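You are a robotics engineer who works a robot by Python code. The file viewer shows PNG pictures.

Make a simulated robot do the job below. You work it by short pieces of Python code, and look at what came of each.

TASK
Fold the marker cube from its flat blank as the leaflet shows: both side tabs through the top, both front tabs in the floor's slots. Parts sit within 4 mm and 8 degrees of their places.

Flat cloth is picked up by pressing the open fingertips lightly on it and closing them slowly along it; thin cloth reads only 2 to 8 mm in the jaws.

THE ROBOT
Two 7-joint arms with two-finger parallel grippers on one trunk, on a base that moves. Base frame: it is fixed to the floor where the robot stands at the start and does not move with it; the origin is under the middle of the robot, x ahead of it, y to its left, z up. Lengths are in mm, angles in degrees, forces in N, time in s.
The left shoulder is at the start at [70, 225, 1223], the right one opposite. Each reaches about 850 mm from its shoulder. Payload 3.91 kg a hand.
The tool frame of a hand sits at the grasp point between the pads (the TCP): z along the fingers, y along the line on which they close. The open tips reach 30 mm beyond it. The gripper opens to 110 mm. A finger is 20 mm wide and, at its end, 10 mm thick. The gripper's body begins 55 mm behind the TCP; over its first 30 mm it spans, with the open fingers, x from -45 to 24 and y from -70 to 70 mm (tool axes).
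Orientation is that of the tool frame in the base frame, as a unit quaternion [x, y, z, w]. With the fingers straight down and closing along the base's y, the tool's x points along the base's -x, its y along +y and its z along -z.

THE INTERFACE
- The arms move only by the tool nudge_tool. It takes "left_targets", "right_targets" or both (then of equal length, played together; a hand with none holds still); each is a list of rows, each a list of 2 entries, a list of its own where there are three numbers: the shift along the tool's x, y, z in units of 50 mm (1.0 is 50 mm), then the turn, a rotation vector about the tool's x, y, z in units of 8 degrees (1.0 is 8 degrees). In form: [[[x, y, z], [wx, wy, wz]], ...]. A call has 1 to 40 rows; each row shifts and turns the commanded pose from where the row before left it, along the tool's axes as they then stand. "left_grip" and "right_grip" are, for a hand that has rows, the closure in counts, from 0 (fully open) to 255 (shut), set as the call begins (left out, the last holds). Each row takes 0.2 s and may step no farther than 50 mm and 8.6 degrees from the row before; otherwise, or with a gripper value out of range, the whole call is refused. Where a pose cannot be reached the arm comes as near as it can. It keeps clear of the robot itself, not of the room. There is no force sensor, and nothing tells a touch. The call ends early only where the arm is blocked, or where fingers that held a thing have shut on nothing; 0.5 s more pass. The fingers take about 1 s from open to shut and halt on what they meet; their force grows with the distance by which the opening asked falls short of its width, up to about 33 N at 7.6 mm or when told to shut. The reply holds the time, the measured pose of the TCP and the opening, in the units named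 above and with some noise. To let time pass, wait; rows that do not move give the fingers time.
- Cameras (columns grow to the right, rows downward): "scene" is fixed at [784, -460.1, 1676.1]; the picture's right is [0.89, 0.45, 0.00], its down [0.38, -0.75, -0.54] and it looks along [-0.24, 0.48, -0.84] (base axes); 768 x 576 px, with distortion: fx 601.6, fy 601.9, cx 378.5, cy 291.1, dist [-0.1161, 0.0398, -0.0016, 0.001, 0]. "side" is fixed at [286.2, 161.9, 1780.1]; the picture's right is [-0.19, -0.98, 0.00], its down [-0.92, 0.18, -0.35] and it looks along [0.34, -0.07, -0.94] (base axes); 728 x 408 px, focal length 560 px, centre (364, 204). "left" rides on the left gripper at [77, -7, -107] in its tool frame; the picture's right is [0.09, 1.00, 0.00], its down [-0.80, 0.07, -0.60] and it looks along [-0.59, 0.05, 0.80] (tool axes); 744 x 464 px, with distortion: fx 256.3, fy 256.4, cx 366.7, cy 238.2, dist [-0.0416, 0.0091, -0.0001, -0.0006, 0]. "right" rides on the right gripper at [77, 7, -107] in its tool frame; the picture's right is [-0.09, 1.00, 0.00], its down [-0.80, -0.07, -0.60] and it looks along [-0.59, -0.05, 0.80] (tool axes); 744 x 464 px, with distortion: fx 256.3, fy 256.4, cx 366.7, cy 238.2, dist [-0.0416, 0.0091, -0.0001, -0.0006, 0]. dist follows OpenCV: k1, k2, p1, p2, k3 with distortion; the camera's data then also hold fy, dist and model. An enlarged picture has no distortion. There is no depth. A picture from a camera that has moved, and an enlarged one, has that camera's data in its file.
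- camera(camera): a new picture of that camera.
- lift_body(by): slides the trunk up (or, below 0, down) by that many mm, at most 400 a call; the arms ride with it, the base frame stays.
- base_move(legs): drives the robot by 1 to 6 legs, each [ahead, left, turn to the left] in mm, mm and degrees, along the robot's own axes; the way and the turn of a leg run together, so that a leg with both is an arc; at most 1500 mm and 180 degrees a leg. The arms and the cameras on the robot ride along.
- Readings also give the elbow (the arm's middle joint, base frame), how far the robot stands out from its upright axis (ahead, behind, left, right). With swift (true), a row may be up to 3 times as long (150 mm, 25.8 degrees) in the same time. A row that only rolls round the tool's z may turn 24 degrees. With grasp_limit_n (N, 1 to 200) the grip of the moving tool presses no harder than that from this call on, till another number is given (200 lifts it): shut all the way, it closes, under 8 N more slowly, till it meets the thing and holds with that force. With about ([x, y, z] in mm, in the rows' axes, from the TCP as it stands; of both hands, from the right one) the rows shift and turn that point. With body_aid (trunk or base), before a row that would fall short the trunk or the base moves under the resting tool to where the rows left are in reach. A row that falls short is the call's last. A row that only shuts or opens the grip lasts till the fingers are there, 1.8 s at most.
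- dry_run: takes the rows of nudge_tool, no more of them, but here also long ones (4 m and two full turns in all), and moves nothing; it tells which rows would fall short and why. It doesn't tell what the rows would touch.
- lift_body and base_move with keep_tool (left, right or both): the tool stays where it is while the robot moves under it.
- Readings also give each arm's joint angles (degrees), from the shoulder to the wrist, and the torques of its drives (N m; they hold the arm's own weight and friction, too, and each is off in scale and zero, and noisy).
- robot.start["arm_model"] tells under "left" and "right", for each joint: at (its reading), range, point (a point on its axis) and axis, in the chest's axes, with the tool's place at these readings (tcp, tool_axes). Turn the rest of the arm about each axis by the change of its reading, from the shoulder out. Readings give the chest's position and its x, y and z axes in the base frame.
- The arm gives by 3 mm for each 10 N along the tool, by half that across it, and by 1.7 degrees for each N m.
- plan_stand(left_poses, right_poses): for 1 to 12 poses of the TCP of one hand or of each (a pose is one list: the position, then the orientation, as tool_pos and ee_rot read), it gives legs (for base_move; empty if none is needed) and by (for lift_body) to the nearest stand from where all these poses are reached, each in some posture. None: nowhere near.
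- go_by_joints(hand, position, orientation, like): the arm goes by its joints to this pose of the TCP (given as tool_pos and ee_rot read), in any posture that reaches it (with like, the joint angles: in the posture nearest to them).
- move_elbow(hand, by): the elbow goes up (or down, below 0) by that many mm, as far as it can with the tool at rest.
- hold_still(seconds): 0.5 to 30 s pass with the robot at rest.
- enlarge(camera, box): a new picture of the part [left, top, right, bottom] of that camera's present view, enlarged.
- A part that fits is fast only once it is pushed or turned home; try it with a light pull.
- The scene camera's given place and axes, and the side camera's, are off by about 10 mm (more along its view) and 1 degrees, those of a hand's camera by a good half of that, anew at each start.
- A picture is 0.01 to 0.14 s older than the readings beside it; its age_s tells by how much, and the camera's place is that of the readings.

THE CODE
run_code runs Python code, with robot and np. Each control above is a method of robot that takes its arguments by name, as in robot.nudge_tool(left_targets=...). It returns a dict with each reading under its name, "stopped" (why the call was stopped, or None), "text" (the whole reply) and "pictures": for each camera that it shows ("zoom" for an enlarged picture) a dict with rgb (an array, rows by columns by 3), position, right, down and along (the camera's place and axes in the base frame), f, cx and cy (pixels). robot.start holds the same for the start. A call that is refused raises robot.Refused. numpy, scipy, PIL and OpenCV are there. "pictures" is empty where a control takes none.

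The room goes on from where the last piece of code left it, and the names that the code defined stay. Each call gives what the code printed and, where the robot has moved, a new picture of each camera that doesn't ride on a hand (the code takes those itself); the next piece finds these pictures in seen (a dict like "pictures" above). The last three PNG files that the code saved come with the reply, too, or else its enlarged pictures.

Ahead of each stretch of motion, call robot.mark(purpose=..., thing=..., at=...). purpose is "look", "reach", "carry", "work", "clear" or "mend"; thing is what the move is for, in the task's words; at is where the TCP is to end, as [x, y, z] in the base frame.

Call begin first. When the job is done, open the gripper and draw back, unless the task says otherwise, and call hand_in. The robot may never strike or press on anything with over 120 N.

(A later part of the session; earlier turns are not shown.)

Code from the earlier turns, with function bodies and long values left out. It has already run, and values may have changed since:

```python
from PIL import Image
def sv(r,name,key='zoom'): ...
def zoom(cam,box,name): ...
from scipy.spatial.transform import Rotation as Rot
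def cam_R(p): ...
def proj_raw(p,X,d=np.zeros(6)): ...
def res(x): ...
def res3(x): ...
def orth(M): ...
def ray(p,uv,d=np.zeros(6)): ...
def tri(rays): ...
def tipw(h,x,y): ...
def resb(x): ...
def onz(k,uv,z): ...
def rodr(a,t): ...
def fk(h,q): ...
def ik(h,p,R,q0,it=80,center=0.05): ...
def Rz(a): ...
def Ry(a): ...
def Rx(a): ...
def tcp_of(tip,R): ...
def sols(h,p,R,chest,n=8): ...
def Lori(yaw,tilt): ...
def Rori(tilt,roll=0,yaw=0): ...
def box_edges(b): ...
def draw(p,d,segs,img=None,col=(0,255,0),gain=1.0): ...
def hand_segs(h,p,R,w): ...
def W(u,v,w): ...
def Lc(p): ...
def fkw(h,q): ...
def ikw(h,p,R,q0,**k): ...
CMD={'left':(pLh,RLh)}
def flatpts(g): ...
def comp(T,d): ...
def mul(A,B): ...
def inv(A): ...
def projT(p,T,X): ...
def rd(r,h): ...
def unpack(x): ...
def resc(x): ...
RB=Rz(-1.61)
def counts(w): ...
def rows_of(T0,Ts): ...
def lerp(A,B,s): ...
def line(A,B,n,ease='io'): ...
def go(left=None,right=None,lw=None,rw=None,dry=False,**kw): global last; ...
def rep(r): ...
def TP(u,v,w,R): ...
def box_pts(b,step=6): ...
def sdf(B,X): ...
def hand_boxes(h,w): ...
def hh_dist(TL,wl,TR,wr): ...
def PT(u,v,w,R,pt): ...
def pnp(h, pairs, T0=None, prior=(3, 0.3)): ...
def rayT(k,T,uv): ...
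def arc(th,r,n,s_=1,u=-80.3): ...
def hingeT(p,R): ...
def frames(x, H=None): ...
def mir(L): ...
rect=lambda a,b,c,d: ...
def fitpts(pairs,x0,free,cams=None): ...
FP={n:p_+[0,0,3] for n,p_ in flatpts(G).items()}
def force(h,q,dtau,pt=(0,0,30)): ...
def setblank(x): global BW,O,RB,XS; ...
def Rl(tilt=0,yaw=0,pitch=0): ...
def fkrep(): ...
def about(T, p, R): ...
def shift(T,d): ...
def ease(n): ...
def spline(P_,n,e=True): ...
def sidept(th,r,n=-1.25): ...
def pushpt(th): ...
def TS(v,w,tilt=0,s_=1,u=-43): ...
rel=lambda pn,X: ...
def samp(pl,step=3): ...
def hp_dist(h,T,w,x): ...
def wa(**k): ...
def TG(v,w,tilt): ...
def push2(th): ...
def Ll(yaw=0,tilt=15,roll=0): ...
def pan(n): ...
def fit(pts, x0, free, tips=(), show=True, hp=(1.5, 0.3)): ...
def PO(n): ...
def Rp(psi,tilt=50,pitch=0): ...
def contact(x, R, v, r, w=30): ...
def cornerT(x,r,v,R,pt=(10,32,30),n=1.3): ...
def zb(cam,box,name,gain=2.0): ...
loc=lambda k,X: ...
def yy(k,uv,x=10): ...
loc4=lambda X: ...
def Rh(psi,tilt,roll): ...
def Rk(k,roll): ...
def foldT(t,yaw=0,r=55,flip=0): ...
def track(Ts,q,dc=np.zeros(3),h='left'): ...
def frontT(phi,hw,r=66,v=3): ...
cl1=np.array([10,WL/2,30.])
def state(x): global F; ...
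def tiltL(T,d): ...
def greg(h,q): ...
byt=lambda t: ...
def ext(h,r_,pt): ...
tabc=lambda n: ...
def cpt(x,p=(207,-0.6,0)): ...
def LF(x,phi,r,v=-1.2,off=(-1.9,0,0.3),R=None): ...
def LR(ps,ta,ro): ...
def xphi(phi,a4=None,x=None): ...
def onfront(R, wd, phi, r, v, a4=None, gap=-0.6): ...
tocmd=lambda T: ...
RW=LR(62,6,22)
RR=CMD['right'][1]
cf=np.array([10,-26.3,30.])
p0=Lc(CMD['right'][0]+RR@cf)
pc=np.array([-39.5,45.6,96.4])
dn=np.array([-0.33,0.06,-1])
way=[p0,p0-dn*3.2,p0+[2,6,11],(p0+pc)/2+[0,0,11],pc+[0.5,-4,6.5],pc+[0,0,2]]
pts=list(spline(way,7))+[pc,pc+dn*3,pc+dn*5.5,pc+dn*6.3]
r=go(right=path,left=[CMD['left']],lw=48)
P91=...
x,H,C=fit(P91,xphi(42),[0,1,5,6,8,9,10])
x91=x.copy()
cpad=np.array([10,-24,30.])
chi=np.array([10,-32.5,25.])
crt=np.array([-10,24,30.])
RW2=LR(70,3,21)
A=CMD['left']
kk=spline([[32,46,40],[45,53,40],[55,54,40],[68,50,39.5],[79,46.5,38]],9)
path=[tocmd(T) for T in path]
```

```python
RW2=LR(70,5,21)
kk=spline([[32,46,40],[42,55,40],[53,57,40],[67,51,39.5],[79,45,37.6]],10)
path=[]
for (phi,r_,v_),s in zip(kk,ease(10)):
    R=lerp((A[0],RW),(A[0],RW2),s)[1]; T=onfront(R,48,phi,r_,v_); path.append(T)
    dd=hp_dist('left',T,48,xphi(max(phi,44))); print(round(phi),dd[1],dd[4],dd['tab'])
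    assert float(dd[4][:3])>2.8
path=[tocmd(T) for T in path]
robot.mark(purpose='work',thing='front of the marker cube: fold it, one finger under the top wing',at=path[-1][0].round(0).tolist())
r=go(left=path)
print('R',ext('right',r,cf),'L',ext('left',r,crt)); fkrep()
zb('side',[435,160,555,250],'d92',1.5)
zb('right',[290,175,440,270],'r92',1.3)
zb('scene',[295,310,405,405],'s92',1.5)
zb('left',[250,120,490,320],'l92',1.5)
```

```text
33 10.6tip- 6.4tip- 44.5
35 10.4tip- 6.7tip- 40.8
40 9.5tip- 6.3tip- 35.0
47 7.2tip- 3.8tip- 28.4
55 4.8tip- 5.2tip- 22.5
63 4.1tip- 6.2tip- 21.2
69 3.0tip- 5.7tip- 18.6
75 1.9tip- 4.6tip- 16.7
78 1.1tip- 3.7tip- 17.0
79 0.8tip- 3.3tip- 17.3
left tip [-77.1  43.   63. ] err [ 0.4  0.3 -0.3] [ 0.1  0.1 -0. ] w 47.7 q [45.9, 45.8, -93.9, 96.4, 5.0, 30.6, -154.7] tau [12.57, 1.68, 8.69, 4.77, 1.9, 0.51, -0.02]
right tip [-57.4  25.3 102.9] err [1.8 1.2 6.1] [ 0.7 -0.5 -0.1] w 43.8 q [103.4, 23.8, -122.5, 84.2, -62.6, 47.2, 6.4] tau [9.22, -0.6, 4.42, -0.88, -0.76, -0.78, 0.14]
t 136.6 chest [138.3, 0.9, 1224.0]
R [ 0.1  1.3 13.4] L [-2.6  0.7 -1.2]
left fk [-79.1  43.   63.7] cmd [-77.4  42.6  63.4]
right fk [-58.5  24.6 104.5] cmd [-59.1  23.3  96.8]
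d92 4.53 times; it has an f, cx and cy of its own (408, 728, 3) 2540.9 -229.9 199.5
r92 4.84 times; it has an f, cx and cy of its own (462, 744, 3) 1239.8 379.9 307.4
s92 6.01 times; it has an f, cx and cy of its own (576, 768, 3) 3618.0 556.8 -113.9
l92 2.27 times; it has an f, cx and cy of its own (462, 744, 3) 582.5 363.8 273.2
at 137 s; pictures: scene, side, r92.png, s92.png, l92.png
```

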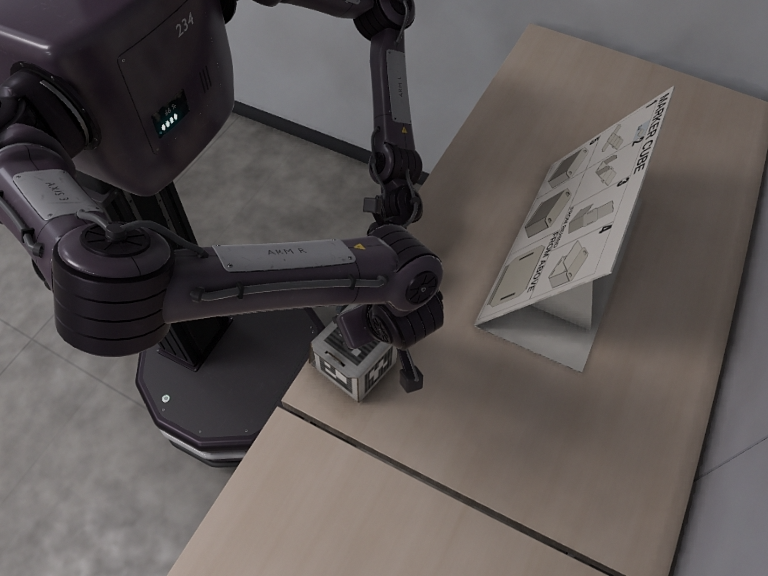

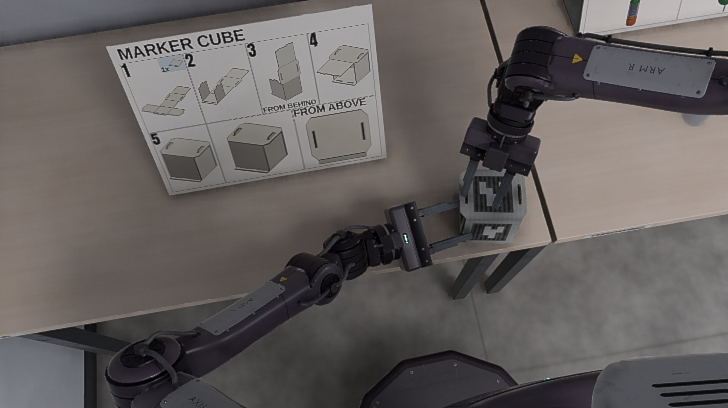

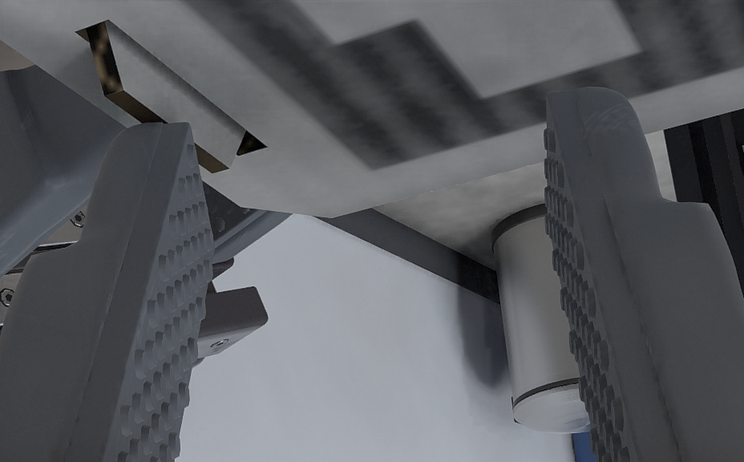

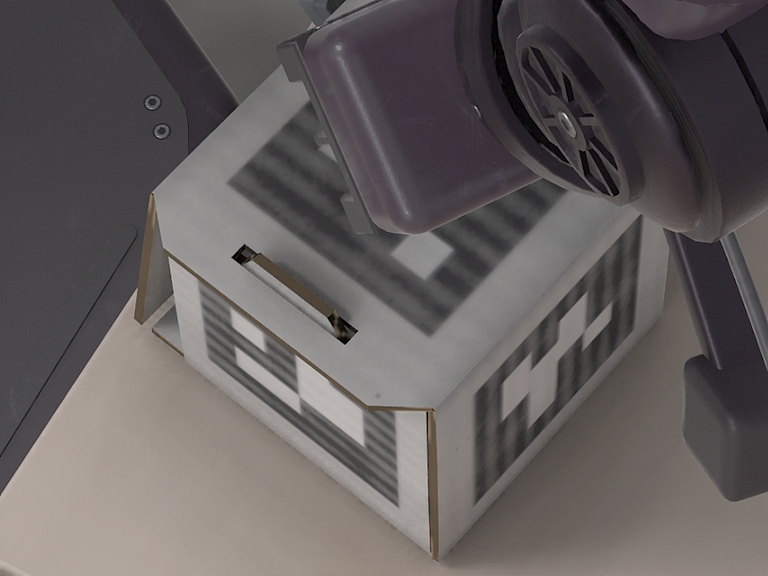

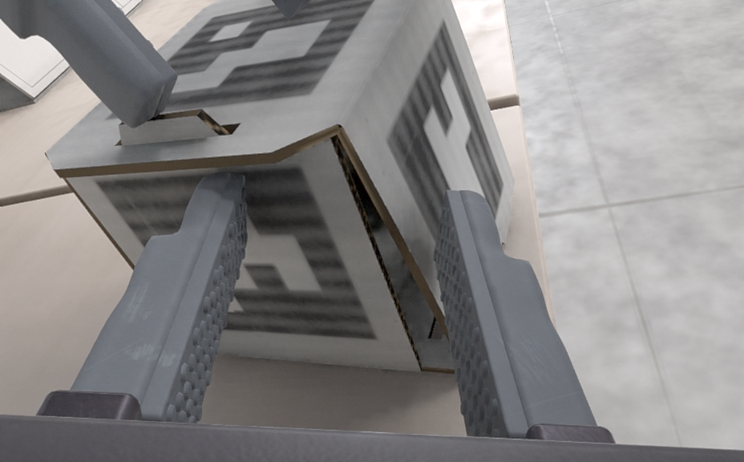

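```python
P92={'l92':{'W1a-':(53,170),'W1a':(60,178),'W1b-':(272,153),'W1b':(277,164),'T1b-':(120,126),'T1f-':(197,116),'T1f':(202,109),'S1bo-':(231,134),'S1bi-':(241,123),'S1ao-':(114,145),'G1ob':(429,338),'H451-':(336,125)},
's92':{'F2':(152,326),'E2':(142,324),'E2-':(134,318),'W2b-':(162,248),'W2a-':(367,405),'S2bo-':(231,258),'S2bi-':(244,243),'S2ao-':(346,345),'S2ai-':(358,331)},
'r92':P91['r91']}
x,H,C=fit(P92,xphi(80),[0,1,5,6,8,9,10]); state(x); x92=x.copy()
T=H['left']; print([loc(0,T[0]+T[1]@c_).round(1) for c_ in (cpad,chi,crt)],hp_dist('left',T,47.7,x))
F=frames(x); print(loc(0,F[4][0]+F[4][1]@FP['W1b']),loc(0,F[1][0]+F[1][1]@PO('A1f')))
Image.open('d92.png').save('a.png')
zb('left',[295,170,355,210],'l93',1.5)
zb('scene',[305,335,365,380],'s93',1.5)
```

```text
x [  2.62   7.71   0.     0.     0.   -10.42  89.17  89.73  89.89  90.86
  79.31]
sd [0.34 0.15 0.26 0.13 0.13 0.28 0.44]
res [-0.  -1.2 -0.3 -0.5  0.3 -0.9  0.2 -1.  -0.4  0.3 -0.2  0.5  0.4  0.8
  0.5  1.3 -0.3  0.5 -0.4  1.2 -0.5  0.6  0.6 -2.6  2.  -0.5  1.2 -3.
  1.5 -3.5 -0.4  3.5  1.2 -0.3 -1.1  3.1 -0.7  3.9 -1.7  0.3 -0.4 -0.4
 -3.5  0.3  0.2  0.4  0.1 -4.   0.5  0.5 -0.5  0.   2.1 -1.1 -0.4  0.7]
left true tip [-81.63  44.32  63.59] true-cmd [-4.19  1.75  0.22] [ 1.32 -0.17  0.73]
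right true tip [-60.05  25.9  103.76] true-cmd [-0.95  2.62  6.97] [ 0.21 -0.34  0.3 ]
hinge45 [-87.42   0.    89.88] tab in [-101.65   30.6     0.79] tab out [-104.36   30.6     1.27]
L corners on front [array([240.2,  30.7, -23.5]), array([223.1,  26.2, -32.9])] R on top [array([132.7,  44.5,  -5.2])]
[array([-60.6,  48. ,  81.6]), array([-54.7,  55. ,  85.3]), array([-96.9,  38.8,  45.6])] {0: '39.6tip+', 1: '1.4tip-', 2: '79.6tip+', 3: '46.8tip-', 4: '3.2tip-', 5: '0.6tip+', 'tab': 20.6}
[-75.73963911  55.3794766   88.65685858] [-85.64491158  47.34508248  88.48055346]
l93 11.42 times; it has an f, cx and cy of its own (462, 744, 3) 2927.5 850.6 783.4
s93 12.69 times; it has an f, cx and cy of its own (576, 768, 3) 7634.1 938.2 -557.2
at 137 s; pictures: a.png, l93.png, s93.png
```

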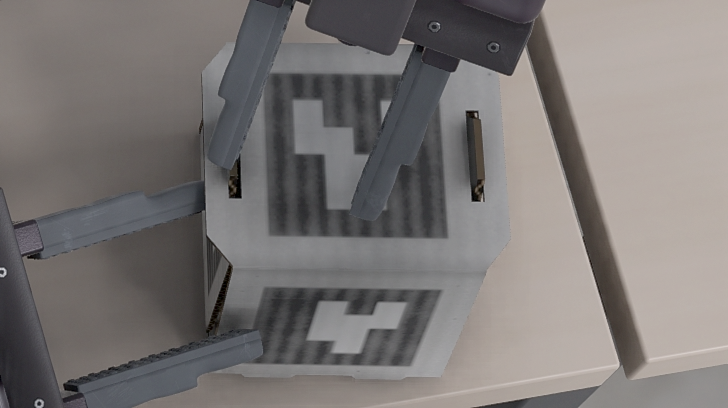

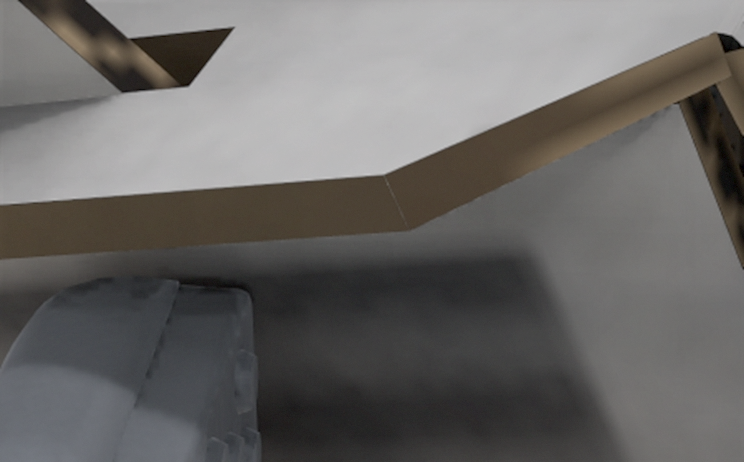

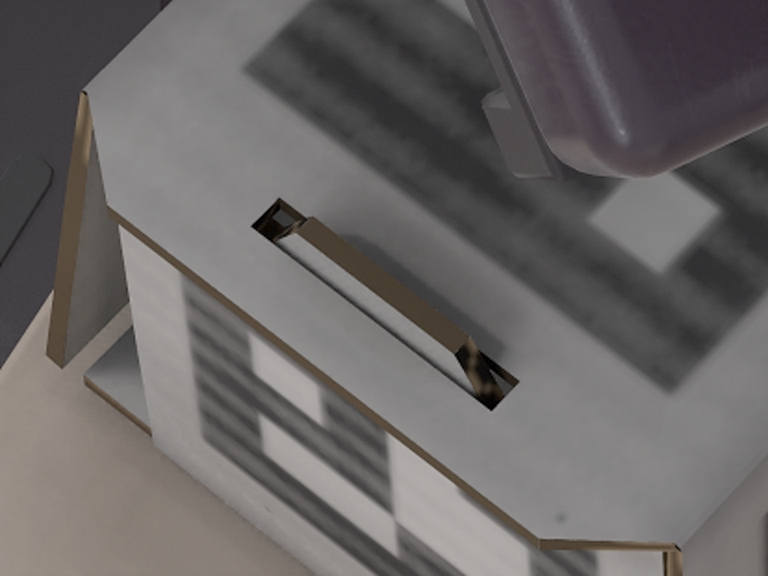

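```python
A=CMD['left']; Lpre=A; path=[shift(A,np.array([0.6,0,8.0])*s) for s in ease(6)]
robot.mark(purpose='work',thing='top of the marker cube: raise it so the front tabs clear the lip',at=path[-1][0].round(0).tolist())
r=go(left=path)
print('R',ext('right',r,cf),'L',ext('left',r,chi)); fkrep()
zb('right',[290,175,440,270],'r94',1.3)
zb('scene',[305,335,365,380],'s94',1.5)
zb('left',[250,120,490,320],'l94',1.5)
```

```text
left tip [-79.2  44.1  69.4] err [-2.   2.  -1.8] [0.2 0.4 0. ] w 47.5 q [46.3, 46.4, -93.6, 97.6, 4.5, 30.0, -154.0] tau [13.71, 0.81, 10.96, 5.88, 3.02, 1.14, -0.14]
right tip [-56.7  24.2 104.4] err [2.3 0.  7.6] [ 0.7 -0.5 -0.1] w 43.8 q [103.4, 23.8, -122.5, 84.2, -62.6, 47.2, 6.4] tau [8.85, -0.48, 4.44, -0.97, -0.56, -0.95, 0.17]
t 137.9 chest [138.5, 0.7, 1223.9]
R [-0.4  0.5 14.6] L [-3.4  0.6 -5.9]
left fk [-79.4  42.6  70.1] cmd [-76.8  42.6  71.4]
right fk [-58.5  24.6 104.5] cmd [-59.1  23.3  96.8]
r94 4.84 times; it has an f, cx and cy of its own (462, 744, 3) 1239.8 379.9 307.4
s94 12.69 times; it has an f, cx and cy of its own (576, 768, 3) 7634.1 938.2 -557.2
l94 2.27 times; it has an f, cx and cy of its own (462, 744, 3) 582.5 363.8 273.2
at 138 s; pictures: scene, side, r94.png, s94.png, l94.png
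```

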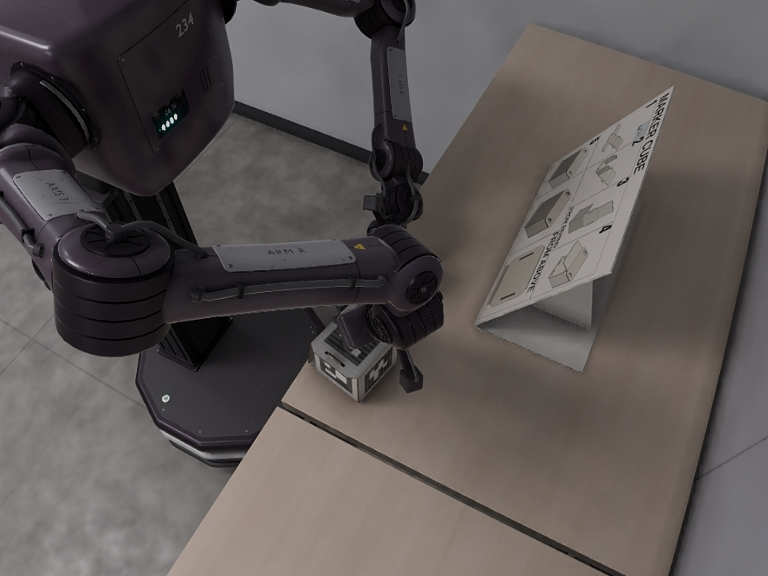

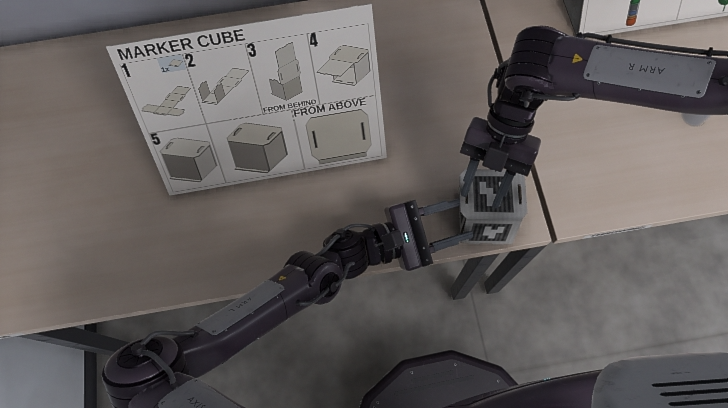

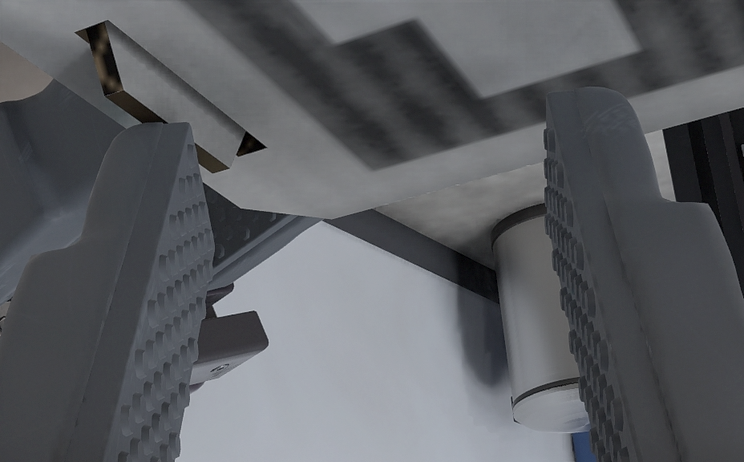

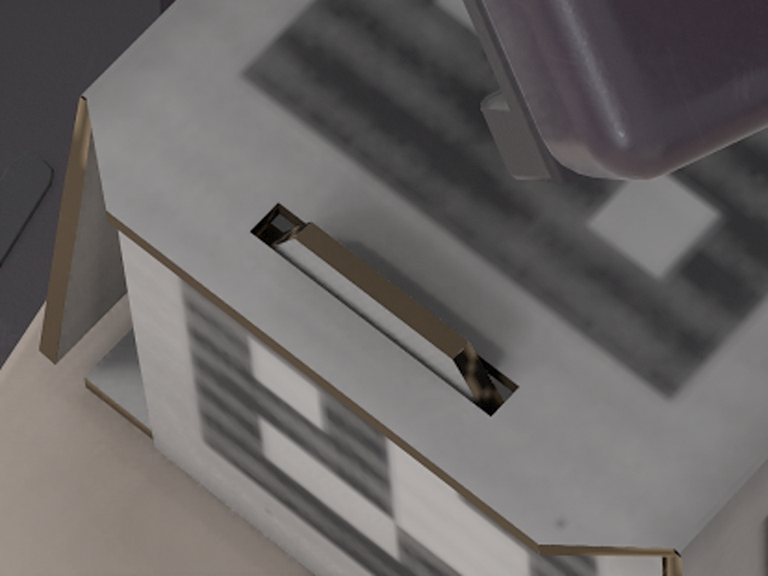

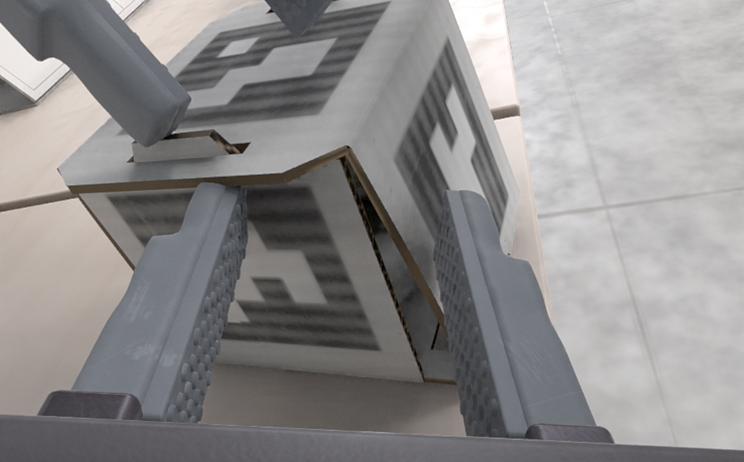

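```python
A=CMD['left']; B=CMD['right']
path=[shift(A,np.array([0.3,0,2.6])*s) for s in [0,0.1,0.35,0.65,0.9,1]]
pr=[shift(B,dn*2.5*s) for s in [0.3,0.7,1,1,1,1]]
robot.mark(purpose='work',thing='top of the marker cube: raise it so the front tabs clear the lip',at=path[-1][0].round(0).tolist())
r=go(left=path,right=pr)
print('R',ext('right',r,cf),'L',ext('left',r,chi)); fkrep()
zb('right',[290,175,440,270],'r95',1.3)
zb('scene',[305,335,365,380],'s95',1.5)
zb('left',[250,120,490,320],'l95',1.5)
```

```text
left tip [-79.5  44.1  70.4] err [-2.7  2.1 -3.3] [0.3 0.8 0.3] w 47.5 q [46.4, 46.6, -93.5, 97.9, 4.4, 29.7, -153.7] tau [15.12, 0.19, 11.42, 8.08, 3.07, 1.66, -0.27]
right tip [-57.2  26.2 103.9] err [3.  1.6 9.6] [ 0.9 -0.6 -0.1] w 43.5 q [103.3, 23.8, -122.4, 84.1, -62.5, 47.2, 6.4] tau [7.53, -1.05, 3.46, -0.79, -0.1, -1.45, 0.25]
t 139.4 chest [138.3, 0.8, 1224.0]
R [-1.  -1.8 19.7] L [-2.1  1.7 -8.3]
left fk [-78.8  43.2  71.4] cmd [-76.5  42.6  74. ]
right fk [-58.2  25.5 104.4] cmd [-59.9  23.4  94.3]
r95 4.84 times; it has an f, cx and cy of its own (462, 744, 3) 1239.8 379.9 307.4
s95 12.69 times; it has an f, cx and cy of its own (576, 768, 3) 7634.1 938.2 -557.2
l95 2.27 times; it has an f, cx and cy of its own (462, 744, 3) 582.5 363.8 273.2
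at 139 s; pictures: scene, side, r95.png, s95.png, l95.png
```

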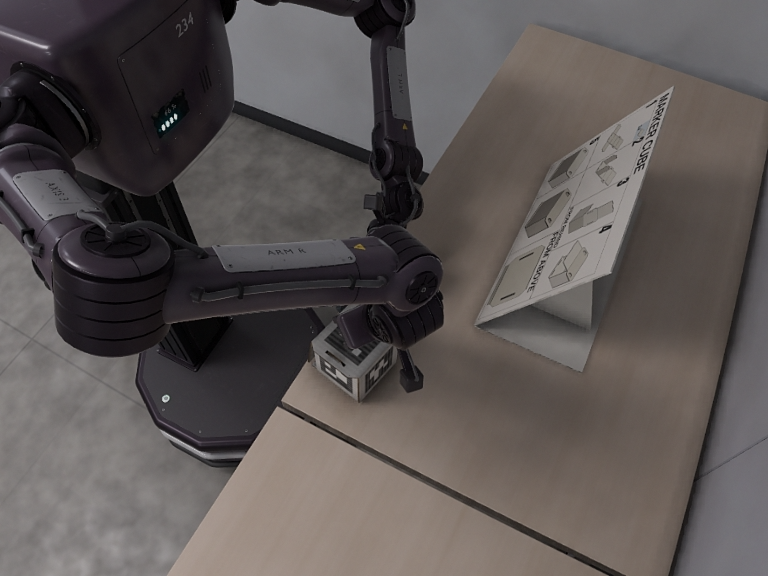

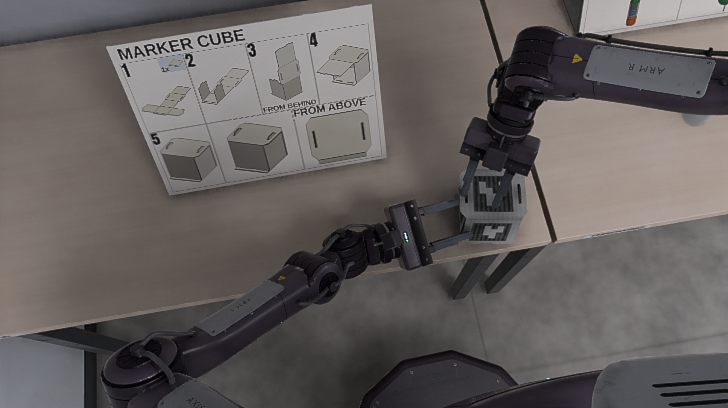

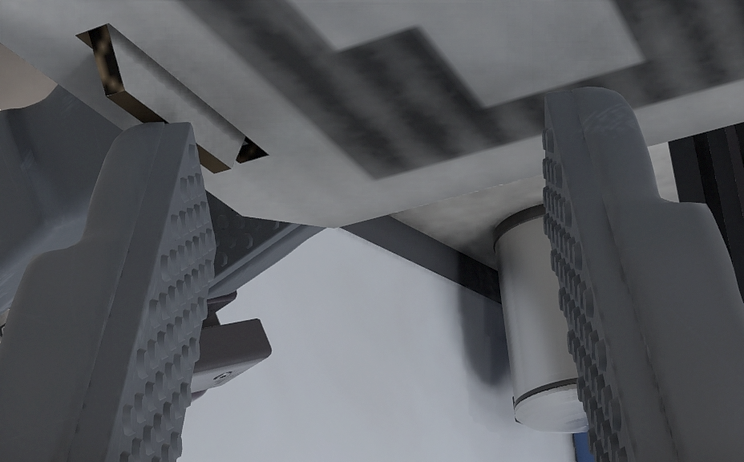

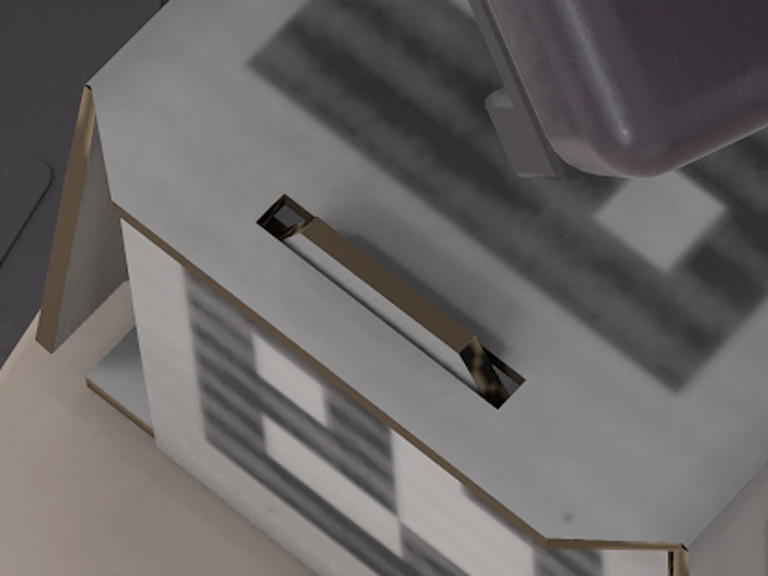

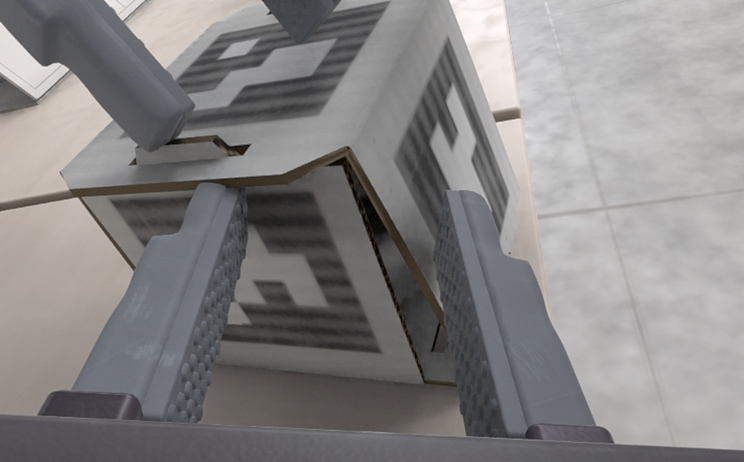

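```python
P95={'l95':{'W1a-':(69,190),'W1b-':(284,173),'W1b':(288,184),'T1b-':(137,148),'T1f-':(212,141),'T1f':(217,134),'S1bo-':(243,155),'S1bi-':(252,144),'S1ao-':(128,165),'G1ob':(432,351),'H451-':(346,146)},
'r95':{'S1ao-':(76,36),'S1ai-':(107,22),'S1bi-':(269,155),'T1f':(231,169),'T1f-':(215,174),'T1b':(124,91),'T1b-':(108,96)},
's95':{'F2':(86,377),'E2':(51,353),'E2-':(35,339),'W2b-':(111,201),'W2a-':(545,538),'S2bo-':(256,223),'S2bi-':(284,193),'S2ao-':(497,409),'S2ai-':(526,379)}}
x,H,C=fit(P95,x92,[0,1,5,6,8,9,10],hp=(4,0.6)); state(x); x95=x.copy()
T=H['left']; print([loc(0,T[0]+T[1]@c_).round(1) for c_ in (cpad,chi,crt)],hp_dist('left',T,47.5,x))
T=H['right']; print([loc(0,T[0]+T[1]@np.array(c_)).round(1) for c_ in (cf,(10,22,30),(10,29,30))])
```

```text
x [ 2.49  7.98  0.    0.    0.   -9.45 89.25 89.73 89.84 89.75 79.13]
sd [0.24 0.1  0.13 0.13 0.12 0.22 0.28]
res [-0.1 -1.9 -0.3  0.2  0.4 -0.6 -0.9  0.6  0.6  0.5  0.9  0.8  0.2  0.6
 -0.1 -0.4 -0.3  0.6 -0.1  0.2 -0.2 -2.5 -1.5  0.1  0.7  0.6 -0.2 -1.5
  0.7  0.1 -0.1  0.5  1.2 -1.3 -1.   0.4  2.2 -0.6  1.2 -1.5  0.6 -1.2
 -4.1 12.6  5.8 -2.8 -3.9  9.9 -4.2  9.3  0.7  0.7 -0.9 -0.7]
left true tip [-82.35  44.11  70.66] true-cmd [-5.81  1.54 -3.3 ] [1.43 0.4  1.63]
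right true tip [-59.2   25.11 104.33] true-cmd [ 0.72  1.68 10.04] [ 0.56 -1.43  1.03]
hinge45 [-87.35   0.    91.67] tab in [-103.64   30.6     2.94] tab out [-106.34   30.6     3.48]
L corners on front [array([235.2,  30.9, -23.4]), array([218.2,  26.5, -33. ])] R on top [array([131.3,  43.6,  -5.4])]
[array([-60.2,  48.1,  88.5]), array([-54.3,  55.1,  92.1]), array([-96.9,  39. ,  52.8])] {0: '46.8tip+', 1: '1.1tip-', 2: '79.8tip+', 3: '46.7tip-', 4: '-1.8tip-', 5: '0.8tip+', 'tab': 29.4}
[array([-38.1,  44.8,  98.3]), array([-56.5,   0.2,  99.8]), array([-59.2,  -6.3, 100.1])]
at 139 s; pictures: none, as the robot has not moved
```

```python
A=CMD['left']; cw=np.array([8.5,-30,26.])
A1=shift(A,[0.2,0,2.7]); pw=Lc(A1[0]+A1[1]@cw)
test=about(A1,pw,Ry(-6.5)); print(Lc(A1[0]+A1[1]@crt).round(1),Lc(test[0]+test[1]@crt).round(1))
assert Lc(test[0]+test[1]@crt)[0]>Lc(A1[0]+A1[1]@crt)[0]
path=[lerp(A,A1,s) for s in (0.25,0.65,0.95)]+[about(A1,pw,Ry(-6.5*s)) for s in ease(5)]
robot.mark(purpose='work',thing='front of the marker cube: swing its tabs over the floor lip',at=path[-1][0].round(0).tolist())
r=go(left=path)
print('R',ext('right',r,cf),'L',ext('left',r,chi)); fkrep()
zb('right',[290,175,440,270],'r96',1.3)
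zb('scene',[305,335,365,380],'s96',1.5)
zb('left',[250,120,490,320],'l96',1.5)
```

```text
[-94.6  37.6  58.8] [-90.1  37.6  54.4]
left tip [-75.5  42.6  72.3] err [-1.5  0.3 -1.7] [0.3 0.7 0.1] w 47.4 q [45.8, 45.7, -94.0, 96.5, 7.3, 31.5, -159.0] tau [14.09, 0.22, 10.75, 7.0, 3.1, 1.53, -0.3]
right tip [-57.5  25.1 103. ] err [2.6 0.8 8.7] [ 0.6 -0.4 -0. ] w 43.3 q [103.4, 23.6, -122.6, 84.0, -62.8, 47.4, 6.3] tau [7.35, -1.91, 3.43, -0.55, 0.06, -1.42, 0.15]
t 141.2 chest [138.6, -0.4, 1224.5]
R [-0.4 -2.8 20.5] L [-1.7  0.6 -7.6]
left fk [-76.3  42.2  73.4] cmd [-74.   42.6  74.2]
right fk [-58.6  24.2 104.4] cmd [-59.9  23.4  94.3]
r96 4.84 times; it has an f, cx and cy of its own (462, 744, 3) 1239.8 379.9 307.4
s96 12.69 times; it has an f, cx and cy of its own (576, 768, 3) 7634.1 938.2 -557.2
l96 2.27 times; it has an f, cx and cy of its own (462, 744, 3) 582.5 363.8 273.2
at 141 s; pictures: scene, side, r96.png, s96.png, l96.png
```

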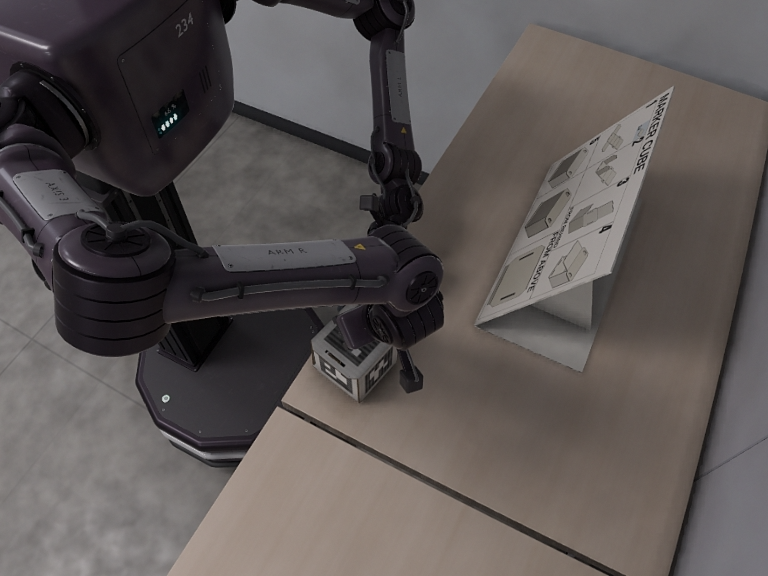

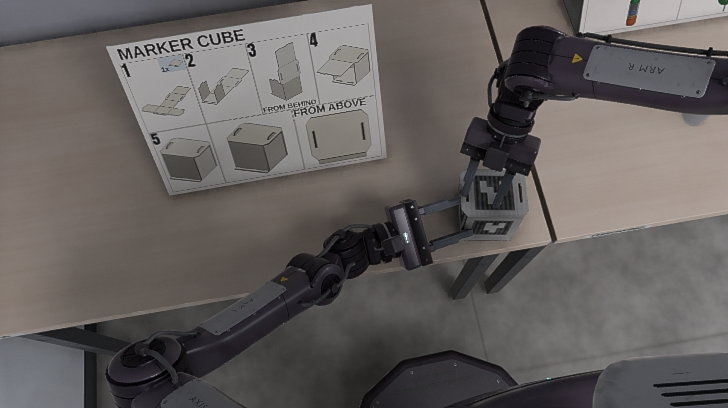

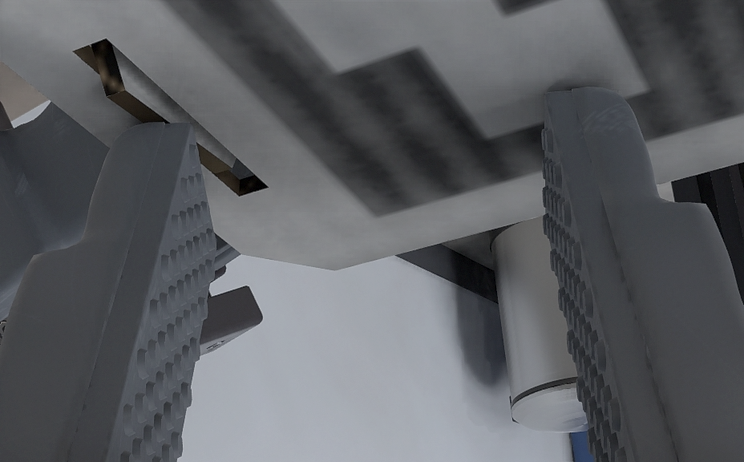

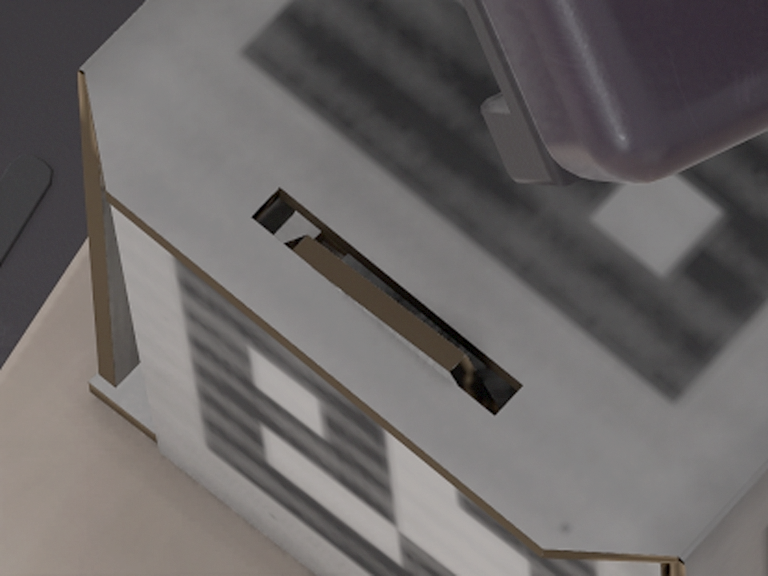

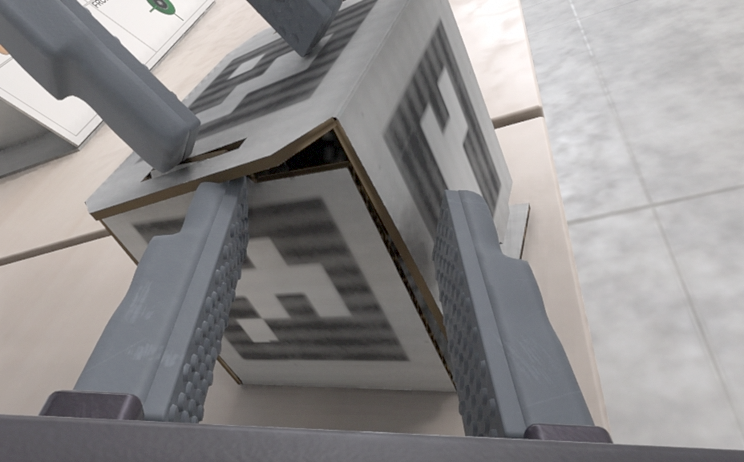

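```python
P96={'l96':{'W1a-':(90,212),'W1b-':(275,153),'W1b':(280,164),'S1bo-':(238,150),'S1bi-':(246,138),'S1ao-':(140,181),'H451-':(332,118),'A1f-':(347,166),'F2':(528,204)},
'r96':{'S1ao-':(71,51),'S1ai-':(106,38),'S1bi-':(268,187),'S1bo-':(240,195),'T1b':(125,92),'T1b-':(108,97)},
's96':{'F2':(88,382),'E2':(116,387),'E2-':(99,374),'W2b-':(105,189),'W2a-':(540,549),'S2bo-':(251,218),'S2bi-':(280,188),'S2ao-':(495,416),'S2ai-':(524,385),'T2f':(311,236),'T2f-':(295,251)}}
x0=x95.copy(); x0[9]=85; x0[10]=90
x,H,C=fit(P96,x0,[0,1,2,3,4,5,6,7,8,9,10],hp=(4,0.6)); state(x)
x,H,C=fit(P96,x0,[0,1,5,6,7,8,9,10],hp=(4,0.6)); state(x); x96=x.copy(); H96=H
T=H['left']; print([loc(0,T[0]+T[1]@c_).round(1) for c_ in (cpad,chi,crt)],hp_dist('left',T,47.5,x))
T=H['right']; print([loc(0,T[0]+T[1]@np.array(c_)).round(1) for c_ in (cf,(10,22,30),(10,29,30))],[loc(4,T[0]+T[1]@np.array(c_)).round(1) for c_ in (cf,(10,22,30))])
zb('side',[435,160,555,250],'d96',1.5)
zb('left',[270,110,390,210],'l97',1.5)
zb('scene',[305,352,335,378],'s97',1.5)
```

```text
x [  5.84   3.14   4.98  -0.78   0.27 -11.3   89.5   89.51  90.13  84.75
  91.42]
sd [0.68 0.72 2.11 0.11 0.09 0.16 0.11 0.08 0.08 0.16 0.22]
res [-0.6 -0.4 -2.   1.4 -0.1  0.9  1.3 -0.7  2.2 -0.2  0.3  1.1  0.3 -1.9
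 -0.8 -0.2 -0.  -0.2  0.1  1.   0.2  0.6  1.9 -0.5 -0.9  0.9  0.4 -2.3
 -1.7 -0.6 -0.1  0.1 -0.2  0.1  0.4 -0.3  0.3  0.2  2.6 -0.5  0.8  0.3
  0.9  0.5 -1.3  0.1 -1.5  0.4 -0.4 -1.9 -0.6  0. ]
left true tip [-74.57  42.36  77.06] true-cmd [-0.53 -0.2   2.84] [-0.59  0.53 -0.26]
right true tip [-57.3   24.88 106.29] true-cmd [ 2.62  1.45 12.  ] [0.19 0.01 0.13]
hinge45 [-87.44  -0.    98.98] tab in [-91.9   30.6    8.88] tab out [-94.64  30.6    9.06]
L corners on front [array([241. ,  30.6, -24.4]), array([223.8,  26.5, -33.6])] R on top [array([134.9,  46. ,   1.2])]
x [  3.87   6.47   0.     0.     0.   -10.37  89.38  89.83  89.91  84.88
  91.03]
sd [0.16 0.08 0.14 0.1  0.08 0.08 0.16 0.22]
res [-0.5 -0.  -2.1  0.9 -0.3  0.4  1.2 -0.8  2.  -0.2  0.3  1.3 -0.1 -2.4
  0.1  0.1 -0.3  0.   0.2  0.7 -0.2  0.1  1.6 -1.  -0.9  0.7  0.7 -1.5
 -1.2  0.3  3.7  0.6  0.8 -1.8  1.2 -1.9 -0.3  8.8  5.8 -1.9 -0.2  5.9
 -0.8  5.5 -0.3  0.1 -1.2  0.  -0.7 -2.1 -0.5 -0.1]
left true tip [-78.02  43.99  72.79] true-cmd [-3.98  1.43 -1.43] [0.13 0.34 0.48]
right true tip [-59.6   25.66 102.42] true-cmd [0.32 2.23 8.13] [ 0.58 -0.43  0.8 ]
hinge45 [-87.09   0.    99.13] tab in [-92.3   30.6    9.07] tab out [-95.05  30.6    9.27]
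L corners on front [array([241.2,  30.9, -24.2]), array([224. ,  27. , -33.6])] R on top [array([134.2,  45.4,   0.5])]
[array([-60.3,  48.9,  92.5]), array([-54.8,  56. ,  96.6]), array([-92.8,  39.2,  53.1])] {0: '45.7tip+', 1: '2.5tip-', 2: '79.5tip+', 3: '45.2tip-', 4: '-1.5tip-', 5: '1.5tip+', 'tab': 17.3}
[array([-40.9,  46.6,  96.1]), array([-58.7,   1.7,  97.9]), array([-61.3,  -4.8,  98.2])] [array([133.7,  46.6,   0.5]), array([151.6,   1.7,   0.2])]
d96 4.53 times; it has an f, cx and cy of its own (408, 728, 3) 2540.9 -229.9 199.5
l97 4.54 times; it has an f, cx and cy of its own (462, 744, 3) 1162.5 540.9 589.9
s97 14.61 times; it has an f, cx and cy of its own (576, 768, 3) 8787.6 1242.1 -795.0
at 141 s; pictures: d96.png, l97.png, s97.png
```

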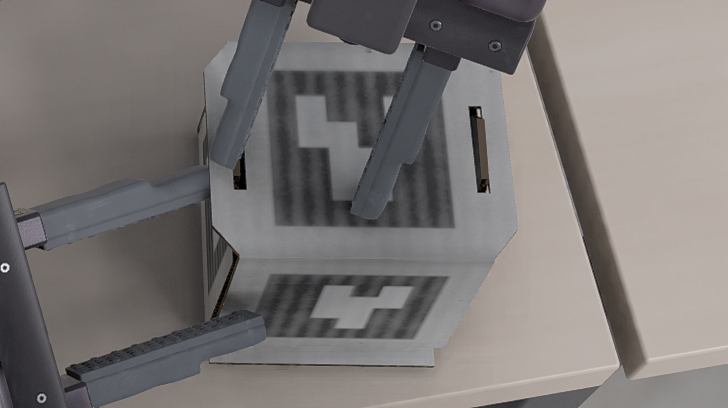

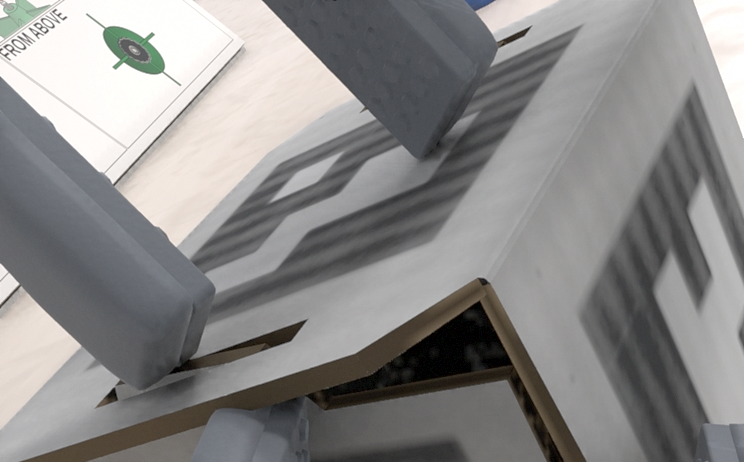

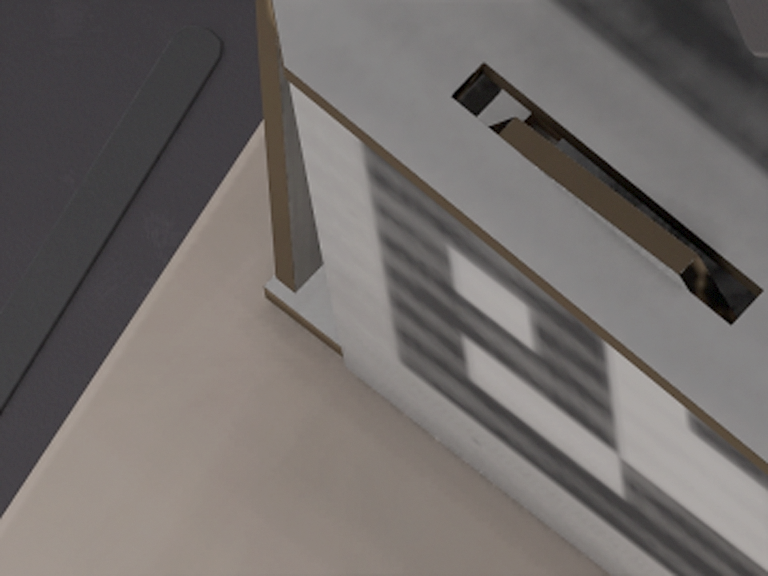

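```python
A=CMD['left']; B=CMD['right']
pc_=Lc(A[0]+A[1]@crt); pl=Lc(B[0]+B[1]@cf)
yv=RB.T@B[1][:,1]; axr=np.cross(yv,[0,0,-1.]); axr/=np.linalg.norm(axr)
rollR=lambda deg,T=B: about(T,pl,Rot.from_rotvec(axr*np.radians(deg)).as_matrix())
print(Lc(B[0]+B[1]@[10,22,30]).round(1),Lc(rollR(4)[0]+rollR(4)[1]@[10,22,30]).round(1))
sw=[0.12,0.38,0.62,0.78,0.9,0.97,1]; su=[0,0.03,0.18,0.45,0.73,0.93,1]
path=[shift(about(A,pc_,Ry(6.5*b)),[3.6*b,0,-7.2*a]) for a,b in zip(sw,su)]
pr=[shift(rollR(3.6*s),[0.3*s,-0.5*s,0.8*s]) for s in [0,0,0.1,0.35,0.65,0.9,1]]
for T in path: print([Lc(T[0]+T[1]@c_).round(1) for c_ in (cpad,chi,crt)],hp_dist('left',T,48,x96)['tab'],hh_dist(T,48,shift(pr[-1],[2,1,9]),44))
robot.mark(purpose='work',thing='front of the marker cube: shut it over the floor slots',at=path[-1][0].round(0).tolist())
r=go(left=path,right=pr)
print('R',ext('right',r,cf),'L',ext('left',r,crt)); fkrep()
zb('right',[290,175,440,270],'r98',1.3)
zb('side',[435,160,555,250],'d98',1.5)
zb('scene',[305,335,365,380],'s98',1.5)
zb('left',[250,120,490,320],'l98',1.5)
```

```text
[-60.3  -0.4  90. ] [-60.3  -0.4  86.7]
[array([-58. ,  47.5,  93.2]), array([-52.5,  54.7,  97.3]), array([-90.1,  37.6,  53.5])] 17.0 (6.2, 'Ltip-', 'Rtip-')
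[array([-57.7,  47.5,  91.2]), array([-52.3,  54.7,  95.3]), array([-90. ,  37.6,  51.7])] 15.4 (7.3, 'Ltip-', 'Rtip-')
[array([-56.5,  47.5,  88.9]), array([-51. ,  54.7,  92.9]), array([-89.5,  37.6,  49.9])] 14.8 (8.7, 'Ltip-', 'Rtip-')
[array([-54.4,  47.5,  86.7]), array([-48.7,  54.7,  90.6]), array([-88.5,  37.6,  48.8])] 15.7 (10.0, 'Ltip-', 'Rtip-')
[array([-52.2,  47.5,  84.8]), array([-46.4,  54.7,  88.4]), array([-87.5,  37.6,  47.9])] 17.1 (10.4, 'Ltip-', 'Rtip-')
[array([-50.6,  47.5,  83.4]), array([-44.8,  54.7,  87. ]), array([-86.8,  37.6,  47.4])] 18.2 (11.0, 'Ltip-', 'Rtip-')
[array([-50.1,  47.5,  82.9]), array([-44.2,  54.7,  86.4]), array([-86.5,  37.6,  47.2])] 18.5 (11.4, 'Ltip-', 'Rtip-')
left tip [-69.4  42.5  66.5] err [-1.1  0.2  1.4] [-0.2 -0.   0.1] w 48.0 q [46.3, 44.8, -93.2, 95.2, 4.6, 31.0, -153.9] tau [11.63, 1.94, 8.5, 4.52, 1.57, 0.21, -0.05]
right tip [-56.7  25.  102.4] err [3.3 1.4 8.9] [ 0.7 -0.4 -0.1] w 43.9 q [102.8, 27.2, -121.5, 86.6, -60.2, 45.1, 5.7] tau [8.63, -0.91, 4.64, -1.06, -0.22, -1.14, 0.06]
t 142.9 chest [137.6, 1.0, 1223.4]
R [-1.  -1.4 15.8] L [-2.6  1.   0.5]
left fk [-70.   41.7  67. ] cmd [-68.3  42.6  65.1]
right fk [-57.5  23.1 102.3] cmd [-59.8  22.6  93.4]
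r98 4.84 times; it has an f, cx and cy of its own (462, 744, 3) 1239.8 379.9 307.4
d98 4.53 times; it has an f, cx and cy of its own (408, 728, 3) 2540.9 -229.9 199.5
s98 12.69 times; it has an f, cx and cy of its own (576, 768, 3) 7634.1 938.2 -557.2
l98 2.27 times; it has an f, cx and cy of its own (462, 744, 3) 582.5 363.8 273.2
at 143 s; pictures: scene, side, d98.png, s98.png, l98.png
```

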